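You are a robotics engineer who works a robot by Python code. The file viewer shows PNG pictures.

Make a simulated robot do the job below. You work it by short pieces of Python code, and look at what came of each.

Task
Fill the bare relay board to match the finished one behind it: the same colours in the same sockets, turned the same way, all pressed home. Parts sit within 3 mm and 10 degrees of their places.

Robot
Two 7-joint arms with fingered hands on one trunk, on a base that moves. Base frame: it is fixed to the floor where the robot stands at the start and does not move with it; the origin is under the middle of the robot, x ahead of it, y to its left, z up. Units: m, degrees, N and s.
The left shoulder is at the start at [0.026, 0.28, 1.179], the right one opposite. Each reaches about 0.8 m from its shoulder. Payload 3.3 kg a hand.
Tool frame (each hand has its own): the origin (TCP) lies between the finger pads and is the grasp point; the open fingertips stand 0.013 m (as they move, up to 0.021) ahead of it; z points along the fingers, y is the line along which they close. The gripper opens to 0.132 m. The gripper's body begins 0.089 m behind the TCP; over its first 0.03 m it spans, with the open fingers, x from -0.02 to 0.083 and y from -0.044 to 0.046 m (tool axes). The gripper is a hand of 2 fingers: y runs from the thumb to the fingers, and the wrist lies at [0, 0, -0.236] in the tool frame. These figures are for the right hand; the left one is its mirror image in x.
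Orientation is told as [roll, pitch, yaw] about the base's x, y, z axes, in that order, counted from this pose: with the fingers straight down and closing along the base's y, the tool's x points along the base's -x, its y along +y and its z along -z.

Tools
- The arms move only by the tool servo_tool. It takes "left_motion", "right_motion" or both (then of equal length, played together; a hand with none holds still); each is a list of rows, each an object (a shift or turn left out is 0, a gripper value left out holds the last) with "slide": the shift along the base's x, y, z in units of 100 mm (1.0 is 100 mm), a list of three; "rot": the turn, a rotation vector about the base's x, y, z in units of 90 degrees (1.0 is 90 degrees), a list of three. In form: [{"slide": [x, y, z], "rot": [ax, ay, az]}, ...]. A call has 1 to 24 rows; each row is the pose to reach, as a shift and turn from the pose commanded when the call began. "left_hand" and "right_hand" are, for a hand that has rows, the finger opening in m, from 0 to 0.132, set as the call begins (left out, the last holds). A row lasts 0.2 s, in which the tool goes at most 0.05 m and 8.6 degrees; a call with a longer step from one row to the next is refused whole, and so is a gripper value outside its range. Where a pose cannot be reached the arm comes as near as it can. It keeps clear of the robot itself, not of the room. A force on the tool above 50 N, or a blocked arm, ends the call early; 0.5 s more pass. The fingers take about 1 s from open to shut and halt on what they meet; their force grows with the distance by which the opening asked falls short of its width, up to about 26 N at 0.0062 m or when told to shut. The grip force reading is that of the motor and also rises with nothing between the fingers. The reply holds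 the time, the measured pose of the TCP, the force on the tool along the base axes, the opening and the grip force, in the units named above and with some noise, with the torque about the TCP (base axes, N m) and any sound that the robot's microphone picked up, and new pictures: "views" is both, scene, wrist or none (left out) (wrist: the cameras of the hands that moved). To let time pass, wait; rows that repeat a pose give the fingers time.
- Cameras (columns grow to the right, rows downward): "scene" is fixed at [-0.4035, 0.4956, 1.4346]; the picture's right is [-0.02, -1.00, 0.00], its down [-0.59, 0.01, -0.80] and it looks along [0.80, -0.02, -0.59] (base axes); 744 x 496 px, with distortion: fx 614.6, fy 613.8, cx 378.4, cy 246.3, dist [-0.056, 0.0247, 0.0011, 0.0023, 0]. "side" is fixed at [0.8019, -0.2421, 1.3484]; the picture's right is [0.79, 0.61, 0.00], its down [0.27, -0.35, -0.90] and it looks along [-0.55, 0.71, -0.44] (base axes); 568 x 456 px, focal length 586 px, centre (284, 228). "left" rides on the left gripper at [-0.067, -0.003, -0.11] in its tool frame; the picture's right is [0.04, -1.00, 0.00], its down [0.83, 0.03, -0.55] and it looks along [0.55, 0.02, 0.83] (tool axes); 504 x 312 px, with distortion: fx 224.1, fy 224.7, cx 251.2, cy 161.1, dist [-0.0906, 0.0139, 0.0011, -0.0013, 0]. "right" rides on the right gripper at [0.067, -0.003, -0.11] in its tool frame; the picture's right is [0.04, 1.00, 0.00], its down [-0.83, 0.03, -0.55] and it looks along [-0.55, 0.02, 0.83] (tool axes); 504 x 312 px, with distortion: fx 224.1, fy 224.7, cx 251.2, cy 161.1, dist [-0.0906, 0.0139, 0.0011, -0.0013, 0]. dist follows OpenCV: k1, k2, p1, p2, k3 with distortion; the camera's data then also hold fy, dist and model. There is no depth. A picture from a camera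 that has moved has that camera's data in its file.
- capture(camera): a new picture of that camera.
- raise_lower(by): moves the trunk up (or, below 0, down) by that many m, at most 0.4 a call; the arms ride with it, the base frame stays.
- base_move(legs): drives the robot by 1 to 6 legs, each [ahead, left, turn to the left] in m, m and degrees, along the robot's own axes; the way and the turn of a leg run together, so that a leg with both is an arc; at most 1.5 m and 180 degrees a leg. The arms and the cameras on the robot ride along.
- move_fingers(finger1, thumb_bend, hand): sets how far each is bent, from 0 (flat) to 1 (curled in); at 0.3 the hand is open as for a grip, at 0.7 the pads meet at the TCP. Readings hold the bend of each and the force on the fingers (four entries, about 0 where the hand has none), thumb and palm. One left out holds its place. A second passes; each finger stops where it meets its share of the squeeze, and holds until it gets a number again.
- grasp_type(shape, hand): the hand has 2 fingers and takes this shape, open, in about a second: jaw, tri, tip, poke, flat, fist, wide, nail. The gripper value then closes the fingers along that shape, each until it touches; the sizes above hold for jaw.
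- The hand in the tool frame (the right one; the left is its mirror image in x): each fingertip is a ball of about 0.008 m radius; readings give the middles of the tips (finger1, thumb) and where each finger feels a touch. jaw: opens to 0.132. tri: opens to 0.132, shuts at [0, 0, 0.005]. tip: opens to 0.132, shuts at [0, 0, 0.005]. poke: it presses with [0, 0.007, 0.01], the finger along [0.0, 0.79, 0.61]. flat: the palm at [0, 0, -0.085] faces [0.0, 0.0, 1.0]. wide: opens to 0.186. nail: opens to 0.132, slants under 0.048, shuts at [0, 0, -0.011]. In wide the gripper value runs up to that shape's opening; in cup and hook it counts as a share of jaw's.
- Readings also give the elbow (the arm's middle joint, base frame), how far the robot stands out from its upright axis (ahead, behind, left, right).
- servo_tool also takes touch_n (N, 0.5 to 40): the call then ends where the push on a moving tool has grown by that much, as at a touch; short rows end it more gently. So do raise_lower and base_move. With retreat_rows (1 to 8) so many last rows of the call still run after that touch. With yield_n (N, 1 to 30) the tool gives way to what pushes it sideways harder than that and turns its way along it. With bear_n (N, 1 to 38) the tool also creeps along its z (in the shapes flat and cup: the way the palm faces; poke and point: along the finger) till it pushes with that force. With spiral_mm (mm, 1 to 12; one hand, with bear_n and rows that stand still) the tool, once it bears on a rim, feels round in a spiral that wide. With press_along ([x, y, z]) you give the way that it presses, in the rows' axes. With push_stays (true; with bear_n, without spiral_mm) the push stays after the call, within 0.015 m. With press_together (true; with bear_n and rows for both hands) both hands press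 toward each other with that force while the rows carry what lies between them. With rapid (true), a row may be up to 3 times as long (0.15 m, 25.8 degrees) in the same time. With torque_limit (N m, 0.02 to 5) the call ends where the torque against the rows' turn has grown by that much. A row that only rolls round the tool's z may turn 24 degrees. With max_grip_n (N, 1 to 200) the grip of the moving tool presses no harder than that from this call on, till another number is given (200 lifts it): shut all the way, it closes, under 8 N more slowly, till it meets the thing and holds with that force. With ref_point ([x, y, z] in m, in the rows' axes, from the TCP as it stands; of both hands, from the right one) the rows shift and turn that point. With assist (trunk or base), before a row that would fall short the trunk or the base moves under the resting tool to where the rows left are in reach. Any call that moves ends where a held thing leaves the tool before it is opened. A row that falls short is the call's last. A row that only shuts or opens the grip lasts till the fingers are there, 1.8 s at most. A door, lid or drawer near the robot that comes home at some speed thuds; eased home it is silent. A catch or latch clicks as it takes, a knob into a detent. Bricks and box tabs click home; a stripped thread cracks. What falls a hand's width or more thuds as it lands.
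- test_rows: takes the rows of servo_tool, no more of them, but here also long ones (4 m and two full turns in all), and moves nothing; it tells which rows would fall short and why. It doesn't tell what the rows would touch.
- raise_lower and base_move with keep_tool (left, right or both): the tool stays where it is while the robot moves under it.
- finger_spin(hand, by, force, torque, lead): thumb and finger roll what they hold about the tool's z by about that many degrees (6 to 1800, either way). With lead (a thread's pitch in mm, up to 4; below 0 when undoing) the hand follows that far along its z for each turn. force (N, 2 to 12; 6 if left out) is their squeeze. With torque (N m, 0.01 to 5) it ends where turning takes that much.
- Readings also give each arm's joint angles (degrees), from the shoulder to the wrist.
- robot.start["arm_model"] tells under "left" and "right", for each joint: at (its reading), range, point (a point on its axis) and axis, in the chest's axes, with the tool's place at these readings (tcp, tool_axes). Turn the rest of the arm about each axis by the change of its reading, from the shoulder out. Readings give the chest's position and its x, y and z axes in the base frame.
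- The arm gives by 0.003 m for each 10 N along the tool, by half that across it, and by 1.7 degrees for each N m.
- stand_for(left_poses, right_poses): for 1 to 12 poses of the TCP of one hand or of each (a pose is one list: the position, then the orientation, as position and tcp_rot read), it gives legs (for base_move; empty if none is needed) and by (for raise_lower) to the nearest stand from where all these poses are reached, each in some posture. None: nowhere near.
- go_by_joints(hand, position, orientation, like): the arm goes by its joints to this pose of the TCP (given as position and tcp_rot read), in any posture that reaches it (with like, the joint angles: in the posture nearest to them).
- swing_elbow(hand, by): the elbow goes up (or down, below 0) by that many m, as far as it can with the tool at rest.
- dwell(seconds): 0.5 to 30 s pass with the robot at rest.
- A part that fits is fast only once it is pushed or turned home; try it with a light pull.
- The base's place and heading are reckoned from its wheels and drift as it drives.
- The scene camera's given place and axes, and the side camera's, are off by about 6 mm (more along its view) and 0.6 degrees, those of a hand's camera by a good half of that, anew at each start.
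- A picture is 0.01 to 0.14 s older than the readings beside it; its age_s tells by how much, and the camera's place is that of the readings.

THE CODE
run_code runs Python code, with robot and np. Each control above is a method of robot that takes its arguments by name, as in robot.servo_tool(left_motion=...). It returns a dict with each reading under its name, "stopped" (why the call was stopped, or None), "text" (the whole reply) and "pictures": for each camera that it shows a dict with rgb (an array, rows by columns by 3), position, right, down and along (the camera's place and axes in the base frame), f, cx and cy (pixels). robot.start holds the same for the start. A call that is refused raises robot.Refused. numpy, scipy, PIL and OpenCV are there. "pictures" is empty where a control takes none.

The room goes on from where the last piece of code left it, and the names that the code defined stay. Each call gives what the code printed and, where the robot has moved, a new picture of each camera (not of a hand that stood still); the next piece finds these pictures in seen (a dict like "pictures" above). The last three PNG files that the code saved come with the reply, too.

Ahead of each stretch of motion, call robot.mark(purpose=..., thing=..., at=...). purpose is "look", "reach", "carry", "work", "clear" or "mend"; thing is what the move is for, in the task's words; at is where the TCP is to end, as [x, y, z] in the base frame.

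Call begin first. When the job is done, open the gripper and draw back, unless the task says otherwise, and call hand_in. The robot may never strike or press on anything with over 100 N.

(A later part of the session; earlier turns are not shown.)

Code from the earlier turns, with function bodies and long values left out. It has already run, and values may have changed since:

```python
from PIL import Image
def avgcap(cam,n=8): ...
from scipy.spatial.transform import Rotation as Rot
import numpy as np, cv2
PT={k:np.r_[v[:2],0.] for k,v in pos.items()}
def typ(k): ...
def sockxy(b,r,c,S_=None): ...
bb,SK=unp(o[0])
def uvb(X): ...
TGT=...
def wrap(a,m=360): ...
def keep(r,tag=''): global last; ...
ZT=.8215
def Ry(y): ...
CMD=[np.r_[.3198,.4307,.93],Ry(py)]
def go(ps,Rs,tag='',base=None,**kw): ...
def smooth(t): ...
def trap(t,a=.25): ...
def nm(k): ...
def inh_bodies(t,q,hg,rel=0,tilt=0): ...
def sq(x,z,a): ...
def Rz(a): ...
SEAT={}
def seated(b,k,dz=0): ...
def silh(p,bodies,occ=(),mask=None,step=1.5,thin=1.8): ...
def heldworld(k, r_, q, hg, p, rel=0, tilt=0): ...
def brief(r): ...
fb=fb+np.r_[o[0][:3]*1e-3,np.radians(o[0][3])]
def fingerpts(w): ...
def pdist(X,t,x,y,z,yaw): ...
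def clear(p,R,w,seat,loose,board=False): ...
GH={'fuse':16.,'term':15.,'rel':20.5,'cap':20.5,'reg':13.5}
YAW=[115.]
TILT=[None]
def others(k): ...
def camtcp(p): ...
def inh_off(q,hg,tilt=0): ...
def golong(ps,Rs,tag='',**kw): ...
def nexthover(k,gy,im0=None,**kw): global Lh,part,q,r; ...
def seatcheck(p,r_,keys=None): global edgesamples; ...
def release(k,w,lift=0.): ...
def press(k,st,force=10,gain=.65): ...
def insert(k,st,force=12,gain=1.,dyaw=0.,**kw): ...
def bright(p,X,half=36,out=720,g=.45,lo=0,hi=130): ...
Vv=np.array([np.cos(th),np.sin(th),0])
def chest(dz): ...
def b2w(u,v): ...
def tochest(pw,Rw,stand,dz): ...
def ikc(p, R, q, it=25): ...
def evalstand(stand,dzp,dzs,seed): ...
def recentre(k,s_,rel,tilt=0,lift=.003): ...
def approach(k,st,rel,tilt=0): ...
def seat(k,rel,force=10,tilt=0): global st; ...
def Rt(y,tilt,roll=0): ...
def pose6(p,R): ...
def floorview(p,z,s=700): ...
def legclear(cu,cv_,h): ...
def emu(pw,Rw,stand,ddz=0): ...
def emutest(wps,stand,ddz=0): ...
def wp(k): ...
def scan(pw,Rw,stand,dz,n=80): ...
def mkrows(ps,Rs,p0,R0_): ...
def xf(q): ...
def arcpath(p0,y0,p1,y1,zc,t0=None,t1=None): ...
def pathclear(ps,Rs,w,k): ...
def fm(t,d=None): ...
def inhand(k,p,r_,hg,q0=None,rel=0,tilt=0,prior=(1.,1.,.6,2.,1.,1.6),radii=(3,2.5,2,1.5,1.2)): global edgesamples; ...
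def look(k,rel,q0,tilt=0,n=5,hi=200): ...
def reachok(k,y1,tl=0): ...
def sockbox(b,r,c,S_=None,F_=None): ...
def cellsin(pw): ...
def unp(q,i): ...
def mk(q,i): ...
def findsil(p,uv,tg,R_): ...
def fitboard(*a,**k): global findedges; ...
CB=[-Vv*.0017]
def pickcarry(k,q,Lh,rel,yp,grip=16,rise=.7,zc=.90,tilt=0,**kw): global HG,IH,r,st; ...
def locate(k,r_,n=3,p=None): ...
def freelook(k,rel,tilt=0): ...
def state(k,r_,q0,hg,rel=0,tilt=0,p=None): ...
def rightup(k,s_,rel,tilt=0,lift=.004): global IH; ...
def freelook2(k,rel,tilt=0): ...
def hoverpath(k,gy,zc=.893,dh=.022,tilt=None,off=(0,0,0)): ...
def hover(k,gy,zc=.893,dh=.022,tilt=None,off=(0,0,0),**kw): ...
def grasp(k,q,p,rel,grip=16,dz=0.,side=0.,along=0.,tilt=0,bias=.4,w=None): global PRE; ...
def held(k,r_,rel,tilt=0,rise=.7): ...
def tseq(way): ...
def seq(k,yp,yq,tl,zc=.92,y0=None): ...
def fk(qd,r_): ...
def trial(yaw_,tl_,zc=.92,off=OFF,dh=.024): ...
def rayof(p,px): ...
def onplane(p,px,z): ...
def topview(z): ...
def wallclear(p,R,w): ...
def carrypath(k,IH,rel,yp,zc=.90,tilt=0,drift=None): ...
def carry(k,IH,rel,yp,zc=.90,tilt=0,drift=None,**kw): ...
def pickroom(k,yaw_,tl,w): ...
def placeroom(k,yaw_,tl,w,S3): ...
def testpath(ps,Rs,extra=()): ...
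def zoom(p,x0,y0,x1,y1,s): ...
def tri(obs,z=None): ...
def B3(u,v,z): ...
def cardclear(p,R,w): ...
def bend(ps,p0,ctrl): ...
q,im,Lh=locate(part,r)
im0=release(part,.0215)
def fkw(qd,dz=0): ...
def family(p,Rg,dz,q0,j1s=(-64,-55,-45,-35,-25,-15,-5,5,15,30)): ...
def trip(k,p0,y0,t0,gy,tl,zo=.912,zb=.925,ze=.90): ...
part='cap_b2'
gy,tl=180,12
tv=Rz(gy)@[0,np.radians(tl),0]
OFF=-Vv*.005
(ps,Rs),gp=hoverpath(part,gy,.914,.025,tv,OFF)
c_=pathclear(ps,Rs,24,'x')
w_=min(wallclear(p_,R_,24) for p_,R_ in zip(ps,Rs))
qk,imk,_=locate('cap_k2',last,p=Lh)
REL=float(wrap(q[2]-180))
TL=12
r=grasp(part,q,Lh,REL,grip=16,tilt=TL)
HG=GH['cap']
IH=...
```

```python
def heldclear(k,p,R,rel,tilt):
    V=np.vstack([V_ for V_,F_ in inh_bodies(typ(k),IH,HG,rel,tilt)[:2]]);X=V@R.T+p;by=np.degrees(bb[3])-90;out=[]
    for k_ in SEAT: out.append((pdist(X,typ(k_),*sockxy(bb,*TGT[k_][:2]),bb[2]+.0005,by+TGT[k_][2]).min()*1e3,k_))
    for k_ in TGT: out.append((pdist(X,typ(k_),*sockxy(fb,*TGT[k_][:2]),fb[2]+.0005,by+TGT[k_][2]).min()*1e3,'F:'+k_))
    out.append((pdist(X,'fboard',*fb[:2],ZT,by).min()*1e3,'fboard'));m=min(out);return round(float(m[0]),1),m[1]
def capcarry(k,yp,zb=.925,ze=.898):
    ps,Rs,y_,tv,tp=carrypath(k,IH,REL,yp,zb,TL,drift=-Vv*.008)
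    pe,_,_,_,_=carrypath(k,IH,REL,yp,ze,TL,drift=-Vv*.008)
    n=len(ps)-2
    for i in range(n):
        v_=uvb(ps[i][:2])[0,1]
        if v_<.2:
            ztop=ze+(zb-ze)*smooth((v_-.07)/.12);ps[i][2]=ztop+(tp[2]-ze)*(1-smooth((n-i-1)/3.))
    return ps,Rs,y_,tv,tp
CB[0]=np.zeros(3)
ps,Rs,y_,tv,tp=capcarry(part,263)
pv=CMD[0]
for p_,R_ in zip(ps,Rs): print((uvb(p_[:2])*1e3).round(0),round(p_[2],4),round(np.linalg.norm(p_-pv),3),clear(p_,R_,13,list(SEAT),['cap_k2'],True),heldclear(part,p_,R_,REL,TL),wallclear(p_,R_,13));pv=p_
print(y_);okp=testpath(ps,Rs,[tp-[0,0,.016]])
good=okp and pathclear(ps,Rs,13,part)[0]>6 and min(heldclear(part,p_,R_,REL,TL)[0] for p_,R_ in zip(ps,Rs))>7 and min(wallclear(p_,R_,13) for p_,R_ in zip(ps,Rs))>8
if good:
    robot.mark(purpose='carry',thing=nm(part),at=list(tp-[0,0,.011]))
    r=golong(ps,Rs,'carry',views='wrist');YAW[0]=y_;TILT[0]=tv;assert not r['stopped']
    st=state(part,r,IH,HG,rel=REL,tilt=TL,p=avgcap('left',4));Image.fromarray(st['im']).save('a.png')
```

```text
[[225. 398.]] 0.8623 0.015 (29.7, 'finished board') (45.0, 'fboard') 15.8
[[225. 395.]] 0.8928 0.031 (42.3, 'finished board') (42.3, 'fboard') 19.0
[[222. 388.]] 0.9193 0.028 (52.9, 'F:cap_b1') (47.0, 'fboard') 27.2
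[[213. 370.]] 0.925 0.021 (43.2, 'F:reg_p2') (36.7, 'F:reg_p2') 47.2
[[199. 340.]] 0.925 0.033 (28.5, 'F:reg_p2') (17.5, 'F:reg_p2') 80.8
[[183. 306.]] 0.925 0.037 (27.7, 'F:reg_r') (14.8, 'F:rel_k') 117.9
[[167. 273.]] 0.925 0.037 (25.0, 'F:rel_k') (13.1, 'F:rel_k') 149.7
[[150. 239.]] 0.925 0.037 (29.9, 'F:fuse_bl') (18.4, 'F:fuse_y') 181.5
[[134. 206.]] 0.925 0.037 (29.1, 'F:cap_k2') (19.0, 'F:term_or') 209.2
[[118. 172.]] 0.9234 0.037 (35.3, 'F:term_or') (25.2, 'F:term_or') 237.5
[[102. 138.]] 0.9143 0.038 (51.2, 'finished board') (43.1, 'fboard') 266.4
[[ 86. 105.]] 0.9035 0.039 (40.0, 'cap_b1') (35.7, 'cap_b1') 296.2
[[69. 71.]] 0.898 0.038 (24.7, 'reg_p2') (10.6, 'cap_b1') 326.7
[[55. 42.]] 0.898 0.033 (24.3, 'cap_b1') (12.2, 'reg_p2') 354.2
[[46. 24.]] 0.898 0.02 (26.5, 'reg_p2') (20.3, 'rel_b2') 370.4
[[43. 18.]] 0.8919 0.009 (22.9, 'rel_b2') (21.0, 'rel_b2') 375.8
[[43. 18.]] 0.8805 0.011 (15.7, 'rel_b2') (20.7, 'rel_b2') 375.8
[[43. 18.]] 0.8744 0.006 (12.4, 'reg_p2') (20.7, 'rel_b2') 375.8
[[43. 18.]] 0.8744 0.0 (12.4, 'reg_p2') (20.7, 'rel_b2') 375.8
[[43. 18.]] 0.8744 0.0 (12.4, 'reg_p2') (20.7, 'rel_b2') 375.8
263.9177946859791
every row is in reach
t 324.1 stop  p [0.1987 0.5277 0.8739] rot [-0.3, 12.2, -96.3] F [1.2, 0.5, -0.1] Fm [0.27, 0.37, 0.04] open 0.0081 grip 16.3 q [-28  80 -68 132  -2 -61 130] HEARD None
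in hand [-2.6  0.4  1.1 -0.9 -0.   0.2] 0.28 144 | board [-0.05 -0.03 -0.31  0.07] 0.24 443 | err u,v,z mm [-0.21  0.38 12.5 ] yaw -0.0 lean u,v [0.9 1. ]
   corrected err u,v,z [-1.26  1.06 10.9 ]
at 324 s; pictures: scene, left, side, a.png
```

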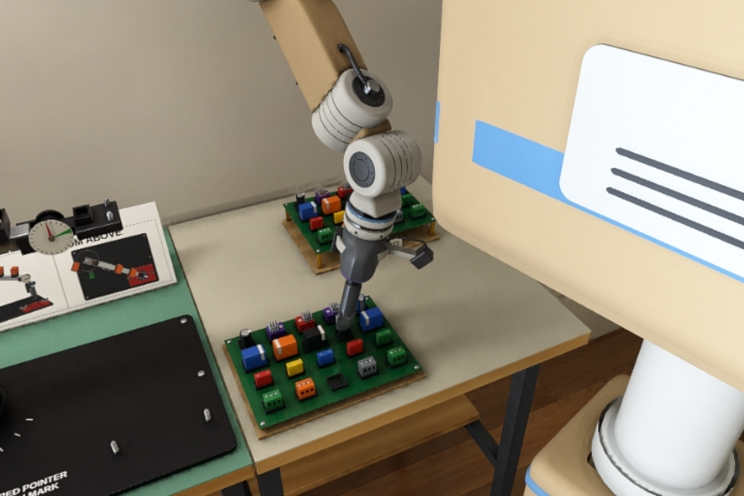

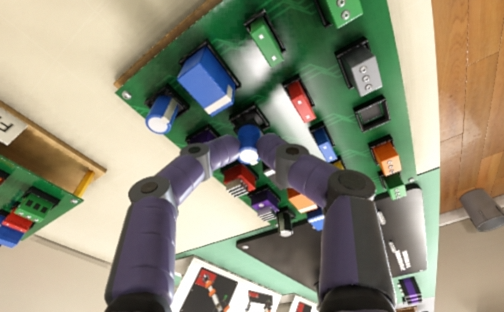

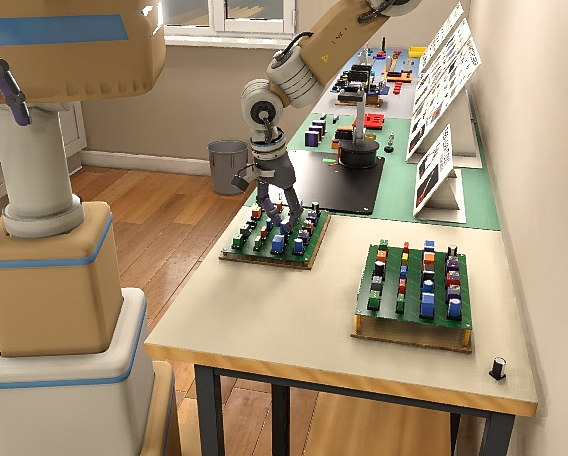

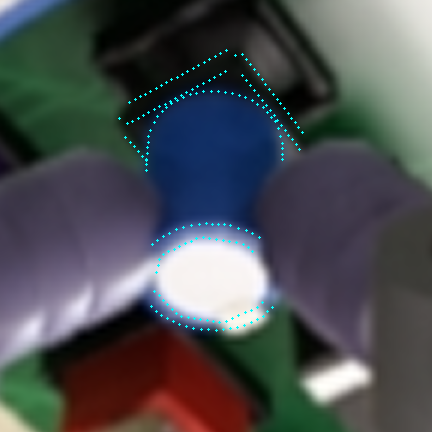

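```python
IH=np.array([-2.5,.5,.8,-.7,.2,.1])
st=approach(part,st,REL,TL)
print('kinematic height',last['left_position'][2]-.8466+ZT-bb[2])
```

```text
t 325.0 stop  p [0.1978 0.5268 0.871 ] rot [-0.4, 12.2, -96.4] F [-0.8, -0.6, 0.1] Fm [-0.07, 0.23, -0.13] open 0.0081 grip 15.5 q [-28  79 -68 132  -3 -61 130] HEARD None
in hand [-2.7  0.4  1.  -1.  -0.2  0.2] 0.28 141 | board [-0.23 -1.66 -0.81  0.04] 0.24 411 | err u,v,z mm [ 0.6  -0.85 10.26] yaw -0.1 lean u,v [0.7 1.2]
   corrected err u,v,z [-0.44 -0.17  8.66]
kinematic height 0.008286246505636696
at 325 s; pictures: scene, side, a.png
```

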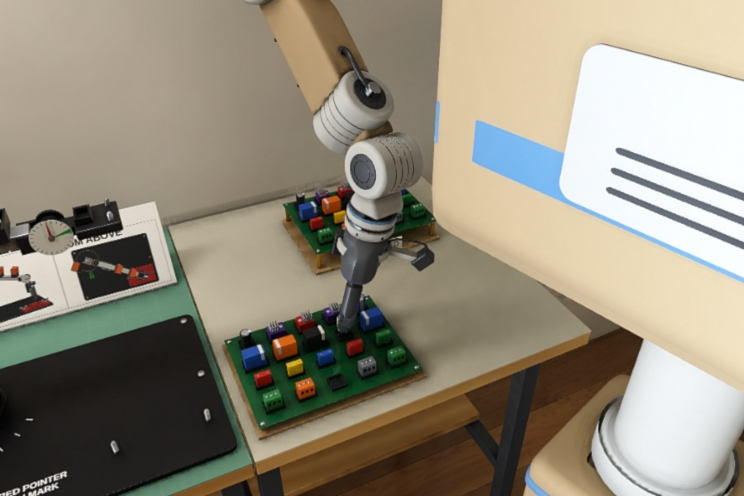

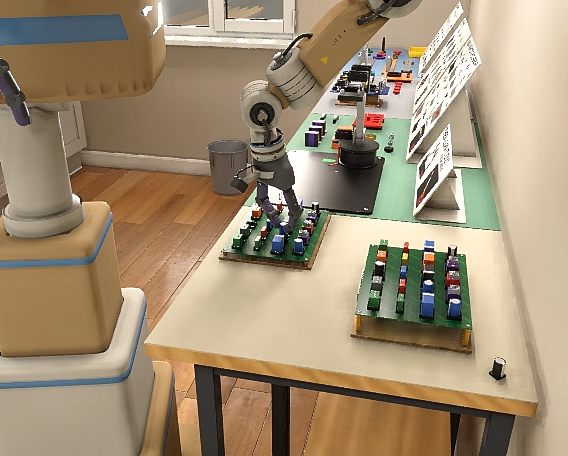

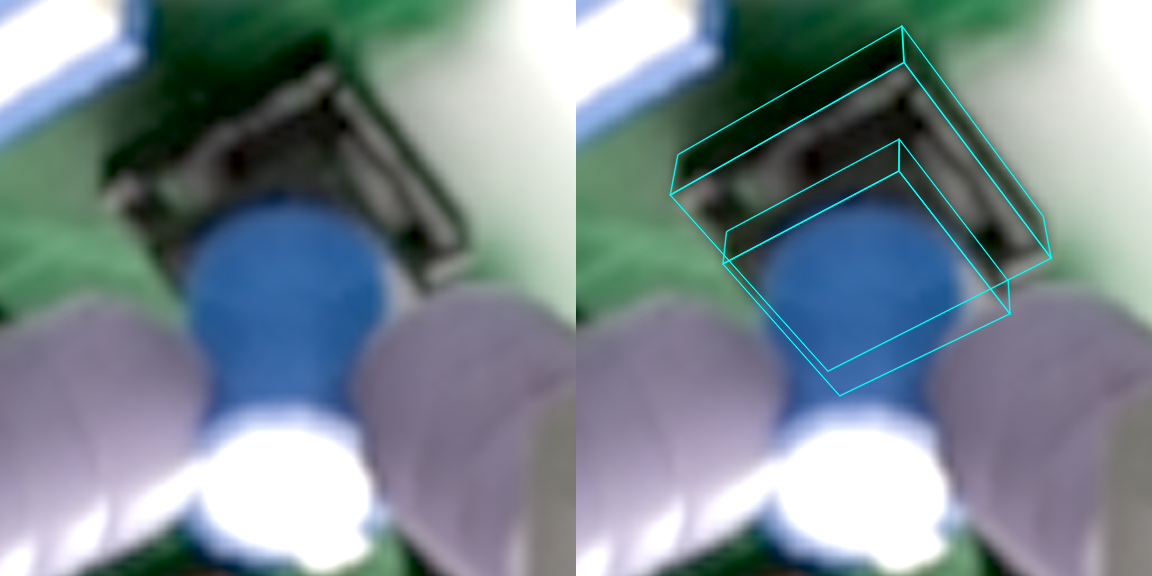

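```python
ok=press(part,st,force=8,gain=.8);print(ok)
print(last['left_finger forces'],last.get('left_touch'))
```

```text
t 326.7 stop stopped in row 6 (left hand): the force on the tool changed  p [0.1976 0.5275 0.8611] rot [-0.4, 12.2, -96.4] F [-0.8, 1.2, 3.4] Fm None open 0.0088 grip 16.6 q [-27  78 -68 130  -4 -61 131] HEARD snap
sank 11.2 of 8.7
True
[15.4, 0.1, 0.1, 0.0, 16.5, 0.1] [[0.001, 0.0082, 0.005], [0.0005, -0.0072, 0.0047]]
at 327 s; pictures: scene, left, side
```

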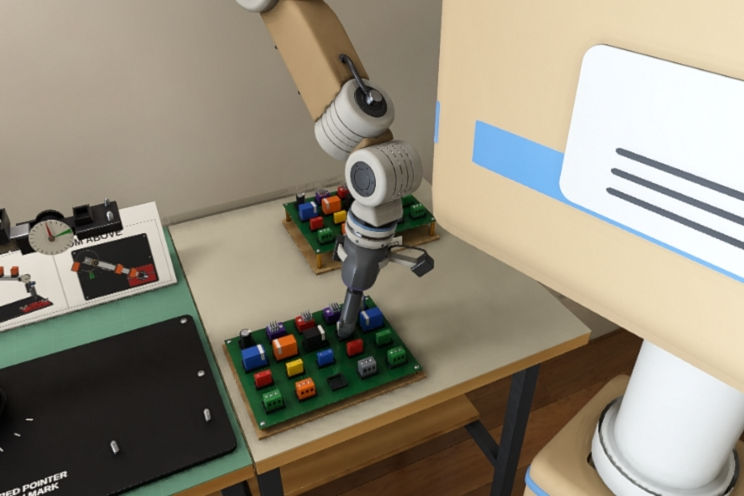

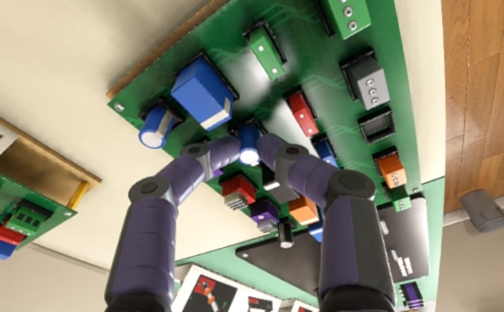

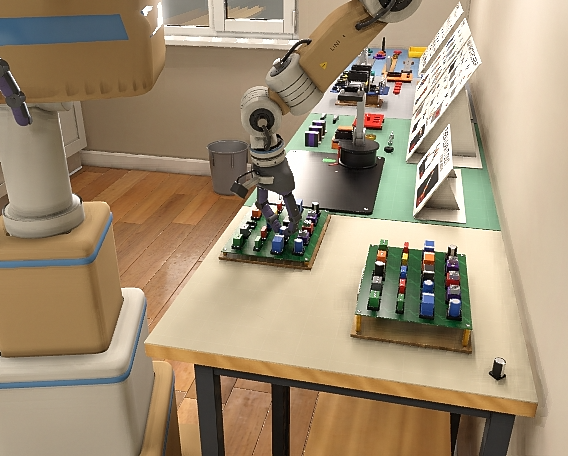

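```python
im0=release(part,.0215)
print(last['left_finger forces'],last.get('left_touch'))
PT['cap_k2']=qk.copy();k_='cap_k2';gy,tl=200,11
tv=Rz(gy)@[0,np.radians(tl),0]
(ps,Rs),gp=hoverpath(k_,gy,.912,.024,tv,-Vv*.001)
c_=pathclear(ps[1:],Rs[1:],22,'x');w_=min(wallclear(p_,R_,22) for p_,R_ in zip(ps,Rs));yq=wrap(np.degrees(bb[3])-90+TGT[k_][2]-(PT[k_][2]-gy)-180)+180
print(len(ps),c_,w_,pickroom(k_,gy,tl,22),yq,placeroom(k_,yq,tl,21,list(TGT)))
w2,y2=trip(k_,CMD[0],YAW[0],12,gy,tl);t_=tseq([([*CMD[0][:2],.90],YAW[0],12)]+w2);print(t_)
assert c_[0]>7 and w_>20 and 'every' in t_ and testpath(ps,Rs,[gp-[0,0,.006]])
nexthover(k_,gy,im0,zc=.912,dh=.024,tilt=tv,off=-Vv*.001)
```

```text
t 327.9 stop  p [0.1971 0.5265 0.8614] rot [-0.4, 12.2, -96.3] F [0.4, 0.8, 0.1] Fm None open 0.0218 grip 0.1 q [-27  78 -68 130  -5 -61 131] HEARD None
seats: fuse_g dz 1.1+-0.1 rms 0.31; reg_r dz 1.1+-0.1 rms 0.45; rel_b2 dz 0.6+-0.1 rms 0.24; cap_b1 dz 0.1+-0.1 rms 0.26; rel_b1 dz 0.5+-0.1 rms 0.26; cap_k1 dz 0.4+-0.1 rms 0.34; term_gy dz 1.3+-0.1 rms 0.34; reg_p2 dz 0.1+-0.2 rms 0.33; fuse_r2 dz 0.2+-0.1 rms 0.31; reg_p1 dz -0.3+-0.1 rms 0.41; rel_k dz 0.2+-0.1 rms 0.32; rel_or dz 0.3+-0.1 rms 0.35; term_g1 dz 1.3+-0.1 rms 0.46; term_or dz 1.2+-0.1 rms 0.37; cap_b2 dz 0.3+-0.1 rms 0.31
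[0.0, 0.0, 0.0, 0.0, 0.0, 0.0] None
20 (11.8, 'F:rel_b2') 44.9 ((25.3, 'finished board'), 44.9) 249.27937489871252 (9.8, 'term_gy')
every row is in reach
every row is in reach
t 332.7 stop  p [0.6442 0.4222 0.8736] rot [-0.1, 11.0, -160.1] F [-0.2, -1.0, -0.3] Fm [-0.2, 0.25, -0.15] open 0.0219 grip 0.0 q [ 36  59 -40  40 -61 -22  32] HEARD None
cap_k2 seen at [  0.6475   0.4218 -23.1918] shift [ 1.6 -1.   1.3] rms 0.26 n 108 score 0.54
at 333 s; pictures: scene, left, side, a.png
```

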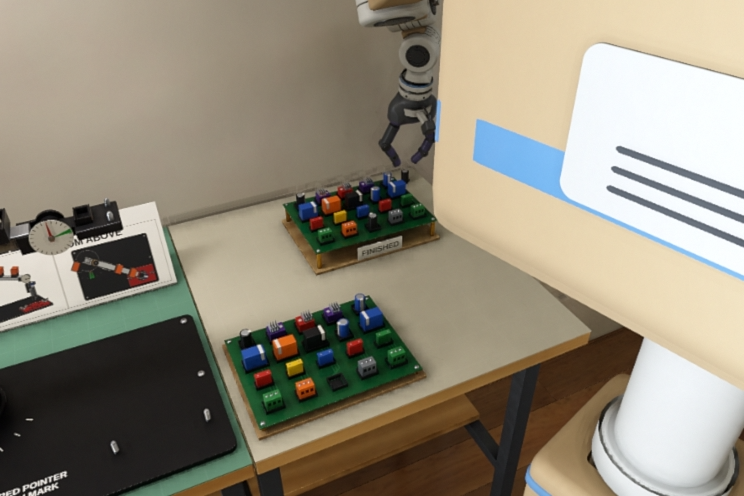

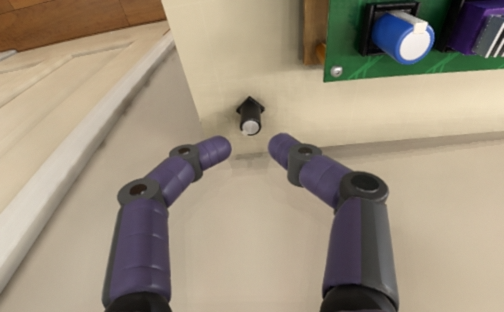

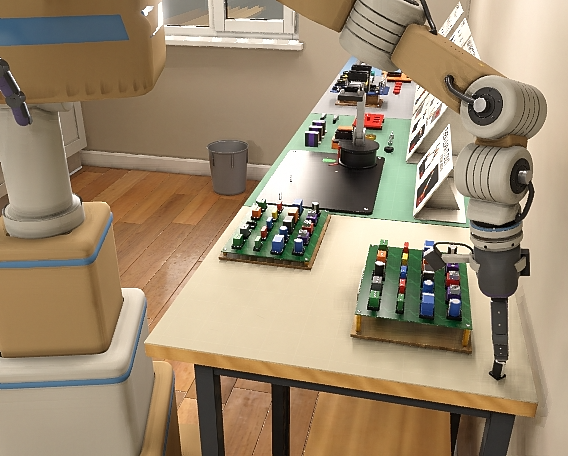

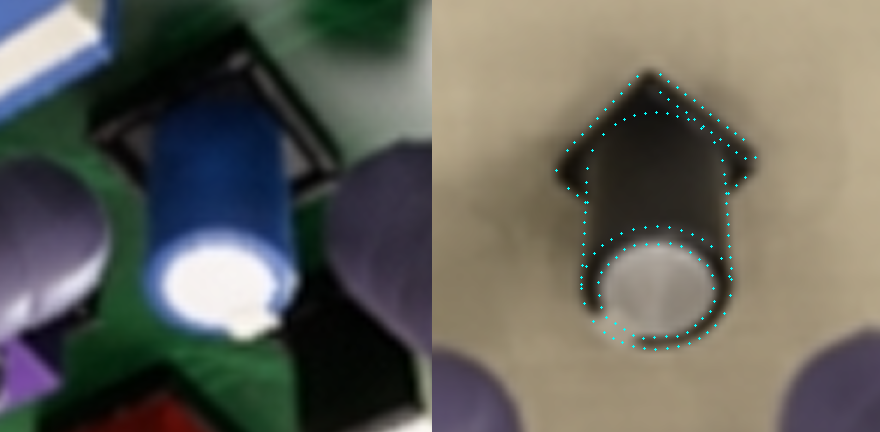

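```python
REL=float(wrap(q[2]-200));TL=11;print(REL)
r=grasp(part,q,Lh,REL,grip=16,tilt=TL,bias=-.2);HG=GH['cap']
if r is not None:
    ZG=r['left_position'][2]
    IH,im=held(part,r,REL,rise=.7,tilt=TL);Image.fromarray(im).save('a.png');print(last['left_finger forces'])
```

```text
136.8082233564989
room (26.9, 'finished board') 43.7 shift [  1.1   0.6 -25.2] yaw 200.0 seen-CMD [ 0.9 -1.8  2.4]
t 334.0 stop  p [0.6464 0.4235 0.8481] rot [0.0, 10.9, -160.1] F [0.2, 0.0, 0.2] Fm None open 0.0219 grip 0.1 q [ 39  54 -43  28 -56 -19  24] HEARD None
offset before closing [ 0.5  0.9 -0.2  0.   0.1 -0.2] e [1.5 0.9]
t 334.5 stop  p [0.6457 0.4235 0.8474] rot [-0.1, 11.0, -160.1] F [0.4, 0.1, 0.3] Fm None open 0.0219 grip 0.1 q [ 38  54 -43  29 -56 -19  25] HEARD None
t 335.5 stop  p [0.6457 0.4234 0.8473] rot [0.0, 11.0, -160.1] F [0.0, 0.3, 0.1] Fm [0.01, 0.0, 0.18] open 0.0114 grip 16.5 q [ 38  54 -43  29 -56 -19  25] HEARD None
[[-0.0002, 0.0128, 0.0049], [0.0005, -0.0132, 0.0041]] [[0.0004, 0.008, 0.0049], [0.0005, -0.0067, 0.0039]]
before [-0.2  0.2 -0.2  0.   0.1 -0.4] 0.34 192
held   [-0.5  0.5  0.2 -1.1  0.7 -0.2] 0.27 145
[11.6, 0.0, 0.0, 0.1, 11.7, 0.0]
at 336 s; pictures: scene, left, side, a.png
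```

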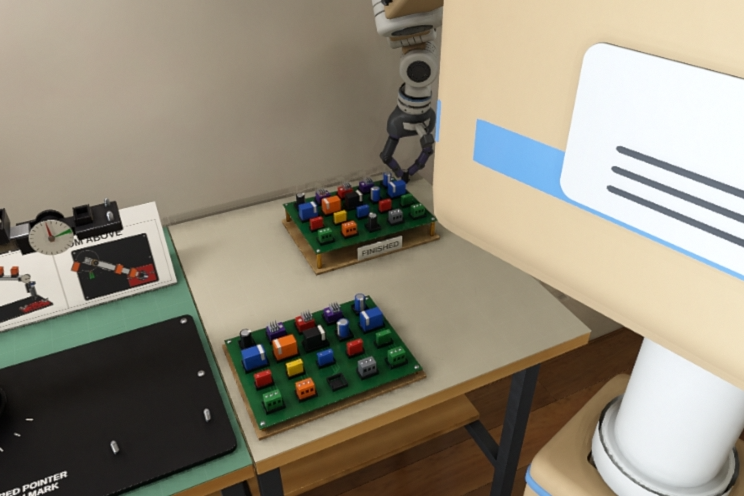

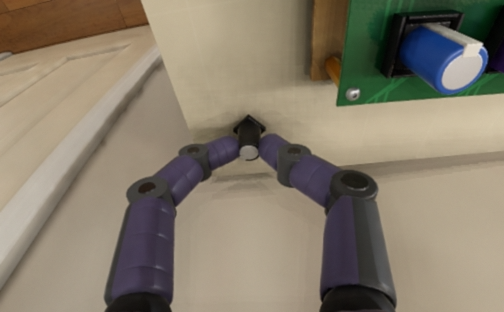

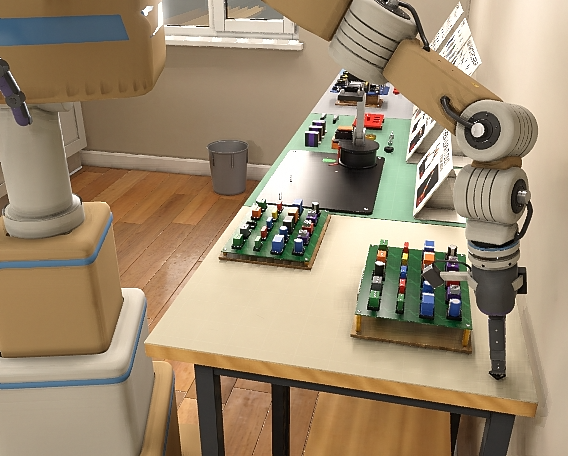

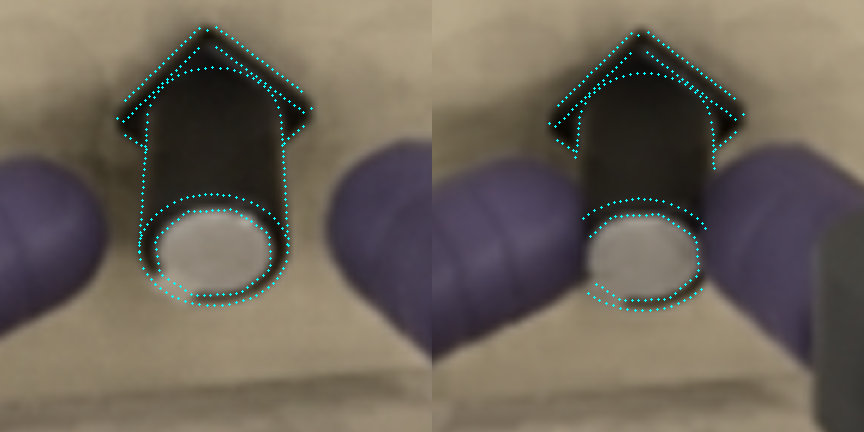

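```python
CB[0]=np.zeros(3)
ps,Rs,y_,tv,tp=capcarry(part,249,.925,.903)
pv=CMD[0]
for p_,R_ in zip(ps,Rs): print((uvb(p_[:2])*1e3).round(0),round(p_[2],4),round(np.linalg.norm(p_-pv),3),clear(p_,R_,13,list(SEAT),[],True),heldclear(part,p_,R_,REL,TL),wallclear(p_,R_,13));pv=p_
print(y_);okp=testpath(ps,Rs,[tp-[0,0,.016]])
good=okp and pathclear(ps,Rs,13,part)[0]>6 and min(heldclear(part,p_,R_,REL,TL)[0] for p_,R_ in zip(ps,Rs))>7 and min(wallclear(p_,R_,13) for p_,R_ in zip(ps,Rs))>8
if good:
    robot.mark(purpose='carry',thing=nm(part),at=list(tp-[0,0,.011]))
    r=golong(ps,Rs,'carry',views='wrist');YAW[0]=y_;TILT[0]=tv;assert not r['stopped']
    st=state(part,r,IH,HG,rel=REL,tilt=TL,p=avgcap('left',4));Image.fromarray(st['im']).save('a.png')
    print('kinematic height',last['left_position'][2]-.8473+ZT-bb[2])
```

```text
[[327. 377.]] 0.8613 0.015 (29.7, 'finished board') (47.5, 'fboard') 48.6
[[327. 374.]] 0.8923 0.031 (41.8, 'finished board') (45.7, 'fboard') 51.8
[[323. 367.]] 0.9192 0.028 (55.3, 'finished board') (50.4, 'fboard') 58.2
[[312. 354.]] 0.925 0.018 (49.1, 'F:cap_b1') (44.3, 'fboard') 72.5
[[295. 330.]] 0.925 0.029 (30.2, 'F:cap_b1') (26.3, 'F:cap_b1') 96.4
[[271. 299.]] 0.925 0.039 (25.6, 'F:rel_b2') (13.4, 'F:rel_b2') 126.4
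[[247. 268.]] 0.925 0.04 (25.4, 'F:rel_b2') (13.0, 'F:rel_b2') 156.8
[[223. 236.]] 0.925 0.04 (30.7, 'F:fuse_r2') (18.0, 'F:fuse_r2') 185.5
[[199. 205.]] 0.925 0.04 (25.6, 'F:cap_k2') (17.1, 'F:cap_k2') 214.2
[[176. 173.]] 0.9238 0.04 (33.4, 'F:cap_k2') (20.7, 'F:cap_k2') 243.1
[[152. 142.]] 0.9171 0.04 (51.0, 'F:cap_k2') (43.4, 'fboard') 272.1
[[128. 110.]] 0.9087 0.041 (55.3, 'cap_b1') (55.7, 'cap_b1') 301.2
[[104.  78.]] 0.9033 0.04 (27.7, 'cap_b1') (19.0, 'cap_b1') 330.5
[[80. 47.]] 0.903 0.04 (26.1, 'cap_b1') (14.1, 'cap_b1') 360.0
[[56. 15.]] 0.903 0.04 (26.2, 'rel_b2') (14.4, 'cap_b2') 389.6
[[ 32. -16.]] 0.903 0.039 (30.4, 'cap_b2') (19.2, 'fuse_r2') 418.7
[[ 15. -39.]] 0.903 0.029 (32.4, 'fuse_r2') (21.0, 'fuse_bl') 440.7
[[  4. -53.]] 0.903 0.017 (36.2, 'fuse_bl') (29.1, 'term_gy') 454.0
[[  1. -57.]] 0.8957 0.009 (31.2, 'term_or') (27.7, 'term_gy') 458.4
[[  1. -57.]] 0.8821 0.014 (20.9, 'term_or') (24.7, 'term_or') 458.4
[[  1. -57.]] 0.8748 0.007 (16.7, 'term_or') (24.6, 'term_gy') 458.4
[[  1. -57.]] 0.8748 0.0 (16.7, 'term_or') (24.6, 'term_gy') 458.4
[[  1. -57.]] 0.8748 0.0 (16.7, 'term_or') (24.6, 'term_gy') 458.4
248.183025934098
every row is in reach
t 340.9 stop  p [0.112  0.5361 0.8776] rot [0.0, 11.2, -111.9] F [0.2, 0.3, 0.0] Fm [0.0, -0.03, -0.27] open 0.0113 grip 15.8 q [-57  49 -64 129  74 -55  33] HEARD None
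in hand [ 0.1  0.5 -0.1 -1.2  0.3 -0.3] 0.33 100 | board [ 0.64 -0.19 -0.72  0.04] 0.22 376 | err u,v,z mm [ 1.34 -0.33 13.49] yaw -0.2 lean u,v [1.3 0.3]
   corrected err u,v,z [ 0.57  0.56 11.89]
kinematic height 0.014186246505636713
at 341 s; pictures: scene, left, side, a.png
```

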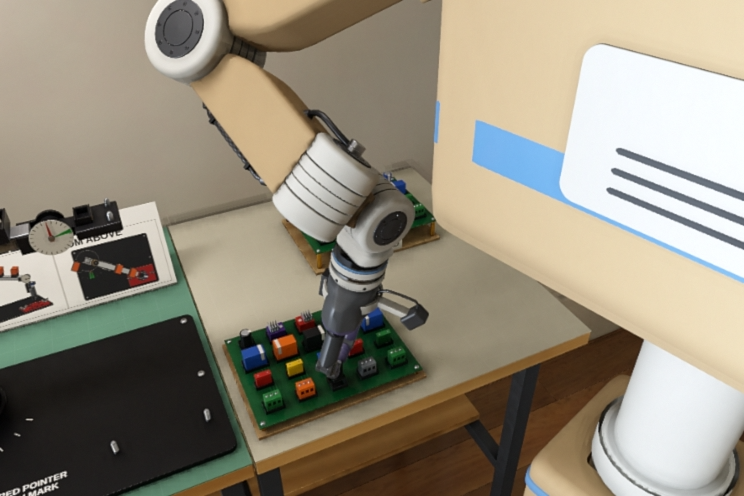

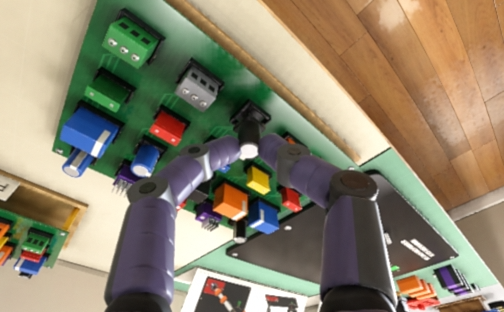

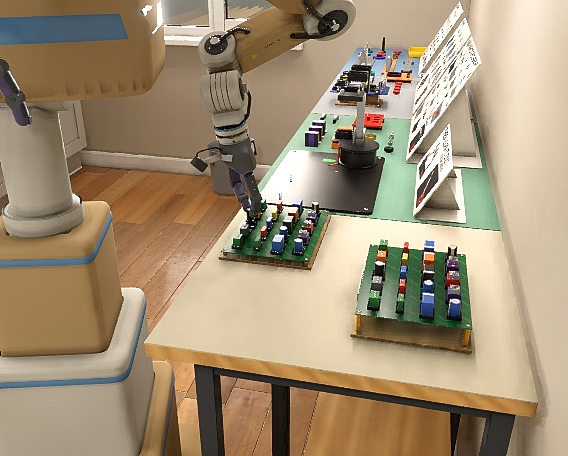

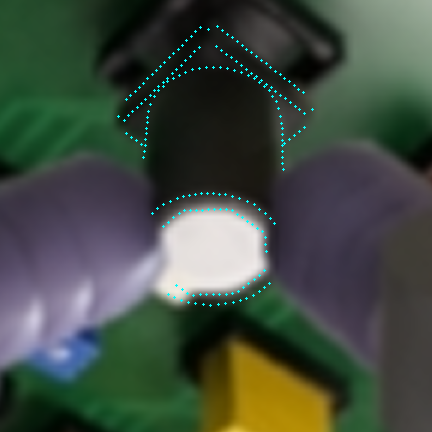

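```python
IH=np.array([-.1,.5,.1,-1.1,.4,-.2])
st=approach(part,st,REL,TL)
print('kinematic height',last['left_position'][2]-.8473+ZT-bb[2],st['tw'],CMD[0])
```

```text
t 342.0 stop  p [0.1111 0.5356 0.8736] rot [0.0, 11.2, -111.9] F [-0.8, -0.2, -0.6] Fm [0.03, 0.02, -0.11] open 0.0113 grip 16.4 q [-57  49 -64 129  73 -55  34] HEARD None
in hand [ 0.1  0.5 -0.1 -1.2  0.2 -0.5] 0.32 102 | board [-0.57  0.03 -0.02 -0.12] 0.22 379 | err u,v,z mm [ 1.21 -0.33 11.1 ] yaw -0.3 lean u,v [1.3 0.5]
   corrected err u,v,z [0.44 0.55 9.5 ]
kinematic height 0.010186246505636709 [0.1115 0.5349 0.8747] [0.1108 0.5359 0.8717]
at 342 s; pictures: scene, side, a.png
```

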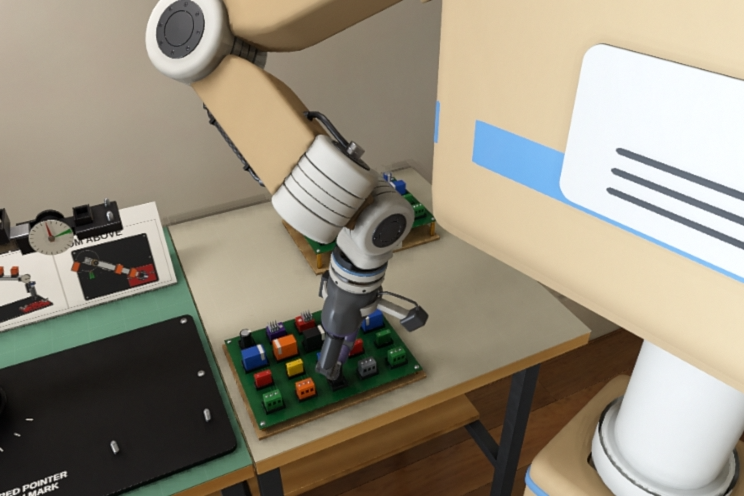

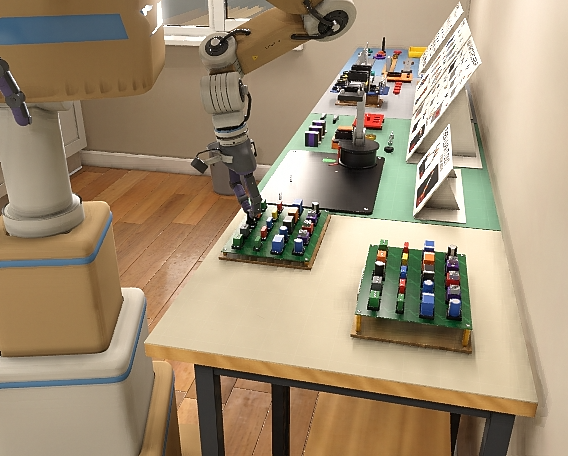

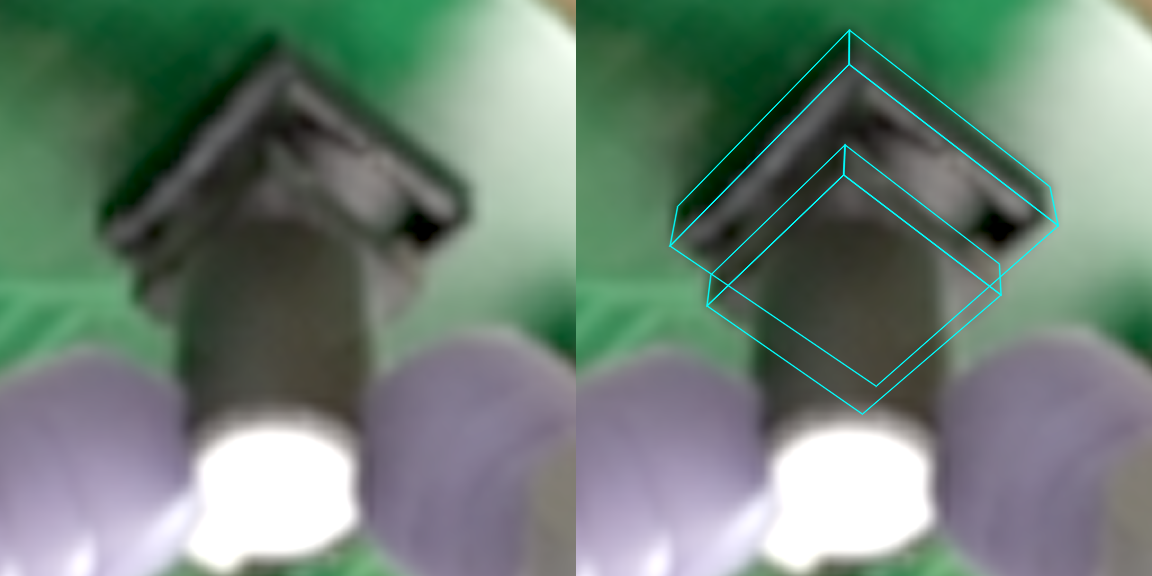

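```python
ok=press(part,st,force=8,gain=.9);print(ok)
print(last['left_finger forces'],last.get('left_touch'))
```

```text
t 343.9 stop stopped in row 7 (left hand): the force on the tool changed  p [0.1114 0.5368 0.8652] rot [0.0, 11.2, -111.9] F [1.5, -0.2, 1.2] Fm None open 0.0119 grip 16.0 q [-55  50 -65 126  69 -55  39] HEARD snap
sank 6.5 of 9.5
True
[15.4, 0.1, 0.0, 0.0, 13.9, 0.1] [[0.0, 0.008, 0.0036], [0.0004, -0.0063, 0.0044]]
at 344 s; pictures: scene, left, side
```

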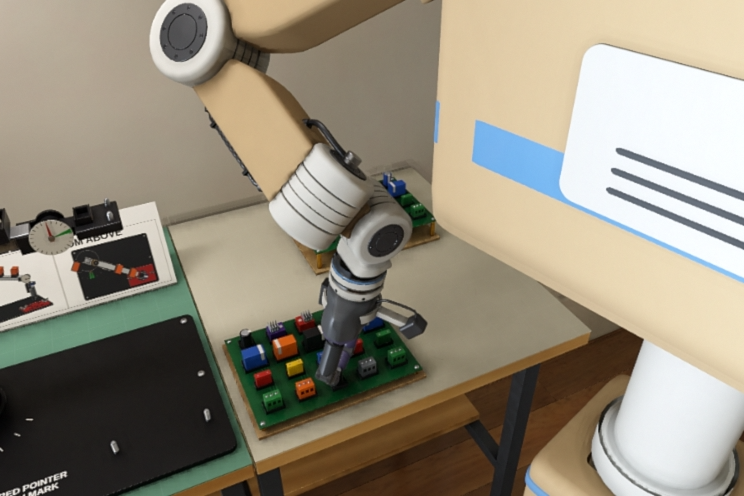

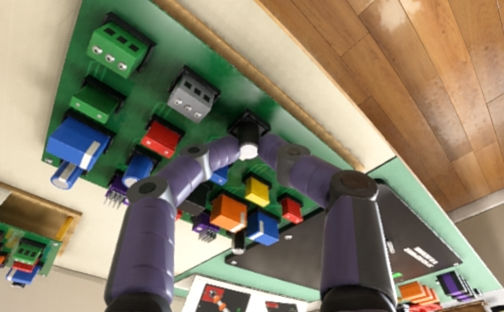

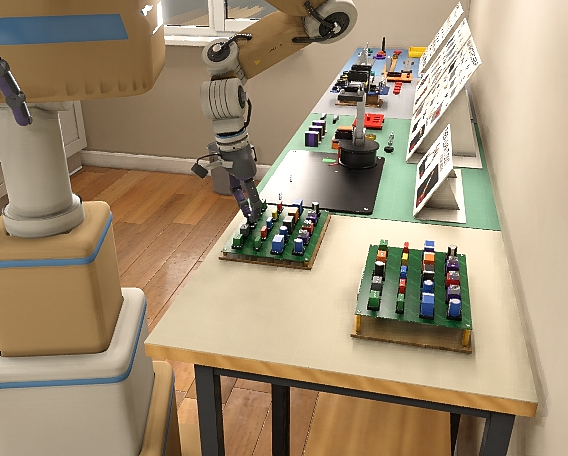

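```python
im0=release(part,.028)
print(last['left_finger forces'],last.get('left_touch'),len(SEAT))
W1=avgcap('left',6);Image.fromarray(cv2.resize(np.asarray(W1['rgb']).astype(np.uint8),None,fx=3,fy=3,interpolation=cv2.INTER_CUBIC)).save('a.png')
def retreat(u,v,z,y1,tl):
    p0=CMD[0].copy();p1=B3(u,v,z);t0=TILT[0];t1=Rz(y1)@[0,np.radians(tl),0];ps=[];Rs=[];n=9
    for i in range(1,n+1):
        s=float(trap((i-2)/(n-2),.25)) if i>2 else 0.;h=smooth(i/n)
        ps.append(np.r_[p0[:2]+(p1[:2]-p0[:2])*s,p0[2]+(p1[2]-p0[2])*(.75*h+.25*i/n)]);Rs.append(Rot.from_rotvec(t0+(t1-t0)*s).as_matrix()@Ry(YAW[0]+(y1-YAW[0])*s))
    return ps+[ps[-1]]*2,Rs+[Rs[-1]]*2
for a_ in((-.04,.03,.99,230,-8),(-.06,.04,1.0,225,-10),(-.08,.02,.99,230,-10),(-.05,.08,1.0,230,-12)):
    ps,Rs=retreat(*a_);print(a_,pathclear(ps[1:],Rs[1:],28,'x'));testpath(ps,Rs)
```

```text
t 345.2 stop  p [0.1105 0.5357 0.8634] rot [0.0, 11.2, -111.9] F [0.1, 0.7, -0.2] Fm [0.63, -0.27, 0.36] open 0.0302 grip 0.1 q [-55  50 -65 126  68 -55  39] HEARD None
seats: fuse_g dz 0.2+-0.1 rms 0.27; fuse_y dz 0.0+-0.1 rms 0.31; rel_b2 dz 0.1+-0.1 rms 0.39; cap_b1 dz 0.4+-0.1 rms 0.36; rel_b1 dz 0.6+-0.1 rms 0.36; cap_k1 dz 0.3+-0.1 rms 0.38; term_g2 dz 1.2+-0.1 rms 0.33; term_gy dz 1.1+-0.1 rms 0.21; fuse_r2 dz 0.2+-0.1 rms 0.41; reg_p1 dz -0.3+-0.1 rms 0.39; fuse_r1 dz 0.0+-0.1 rms 0.30; fuse_bl dz 0.2+-0.1 rms 0.30; rel_k dz -0.2+-0.1 rms 0.35; rel_or dz 0.3+-0.1 rms 0.36; cap_k2 dz 0.2+-0.1 rms 0.35
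[0.1, 0.1, 0.0, 0.0, 0.0, 0.0] None 20
(-0.04, 0.03, 0.99, 230, -8) (10.9, 'cap_k2')
every row is in reach
(-0.06, 0.04, 1.0, 225, -10) (12.0, 'cap_k2')
every row is in reach
(-0.08, 0.02, 0.99, 230, -10) (10.9, 'cap_k2')
every row is in reach
(-0.05, 0.08, 1.0, 230, -12) (12.0, 'cap_k2')
every row is in reach
at 345 s; pictures: scene, left, side, a.png
```

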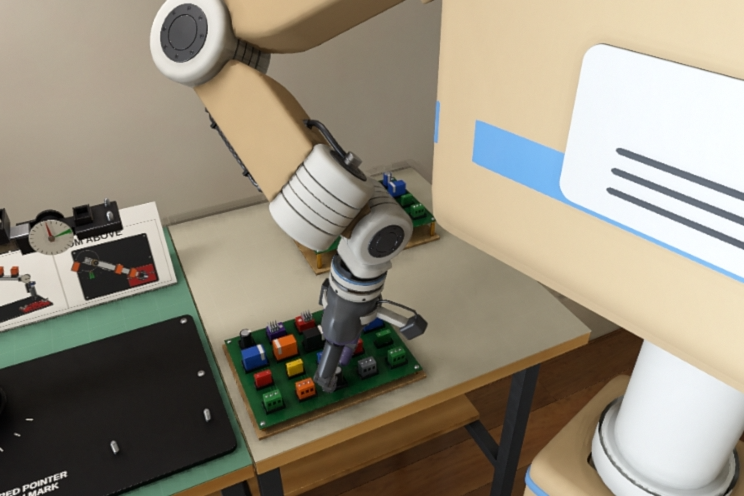

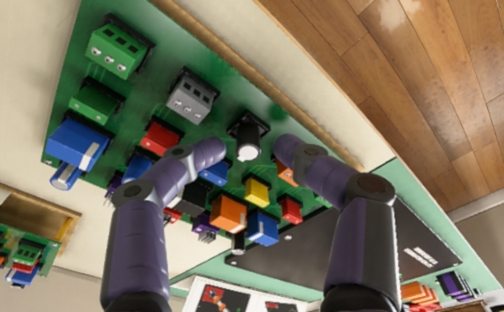

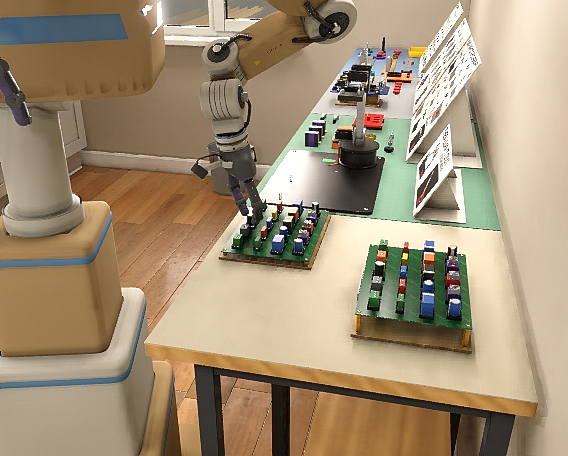

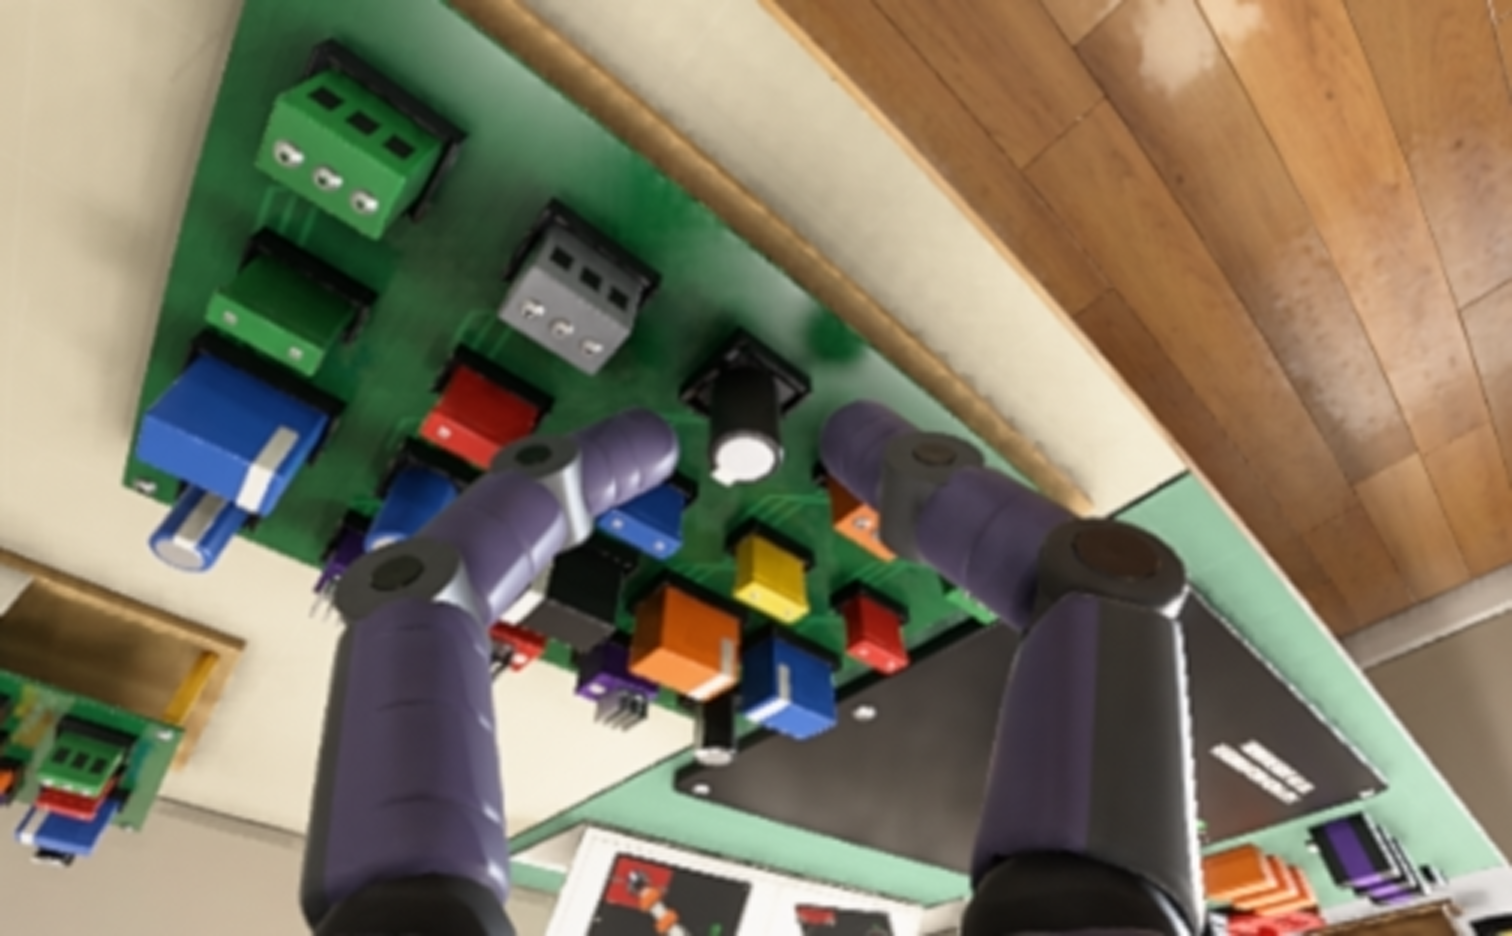

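```python
ps,Rs=retreat(-.04,.03,.99,228,-9)
robot.mark(purpose='clear',thing='relay board',at=list(ps[-1]))
print(ps[2][2],pathclear(ps[2:],Rs[2:],100,'x'))
r=go(ps[:3],Rs[:3],'up',views='none');assert not r['stopped'] and not r.get('heard')
r=go(ps[3:-1],Rs[3:-1],'back',views='wrist',left_hand=.10);YAW[0]=228
WF=avgcap('left',6);SC=avgcap('scene',8);SD=avgcap('side',8)
try: seatcheck(WF,r)
except Exception as e: print(e)
def z2(p,x0,y0,x1,y1,W,H): return cv2.resize(np.asarray(p['rgb']).astype(np.uint8)[y0:y1,x0:x1],(W,H),interpolation=cv2.INTER_CUBIC)
Image.fromarray(np.hstack([z2(SC,215,280,435,445,880,660),z2(SC,275,155,445,283,880,660)])).save('a.png')
Image.fromarray(np.hstack([z2(SD,212,185,342,275,910,630),z2(SD,340,230,485,345,794,630)])).save('b.png')
Image.fromarray(z2(WF,0,0,504,312,1512,936)).save('c.png')
```

```text
0.8985666666666666 (26.3, 'fuse_r2')
t 346.2 stop  p [0.113  0.5393 0.8986] rot [-0.5, 10.0, -113.0] F [1.7, -0.2, 0.4] Fm None open 0.0305 grip 0.1 q [-61  52 -65 135  76 -52  30] HEARD None
t 348.4 stop  p [0.1742 0.6093 0.9883] rot [-0.1, -9.1, -132.1] F [0.8, -0.2, 0.5] Fm None open 0.0952 grip 0.0 q [-53  98 -99 128  62  -5  68] HEARD None
seats: fuse_g dz -0.4+-0.5 rms 0.24; reg_r dz 0.8+-0.6 rms 0.39; fuse_y dz 2.5+-1.9 rms 0.26; rel_b2 dz -1.1+-0.2 rms 0.24; cap_b1 dz -1.2+-0.4 rms 0.44; rel_b1 dz -0.3+-0.5 rms 0.25; cap_k1 dz -2.3+-0.6 rms 0.49; reg_p2 dz 1.1+-0.5 rms 0.44; fuse_r2 dz -0.2+-0.8 rms 0.23; reg_p1 dz -1.3+-0.6 rms 0.36; fuse_r1 dz 1.1+-0.9 rms 0.16; fuse_bl dz -0.7+-1.9 rms 0.21; rel_k dz 1.8+-0.6 rms 0.24; rel_or dz -0.3+-0.6 rms 0.24; term_g1 dz 1.3+-0.4 rms 0.33; term_or dz 1.9+-0.6 rms 0.33; cap_b2 dz -1.7+-0.6 rms 0.44; cap_k2 dz -0.8+-0.9 rms 0.40
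at 348 s; pictures: scene, left, side, a.png, b.png, c.png
```

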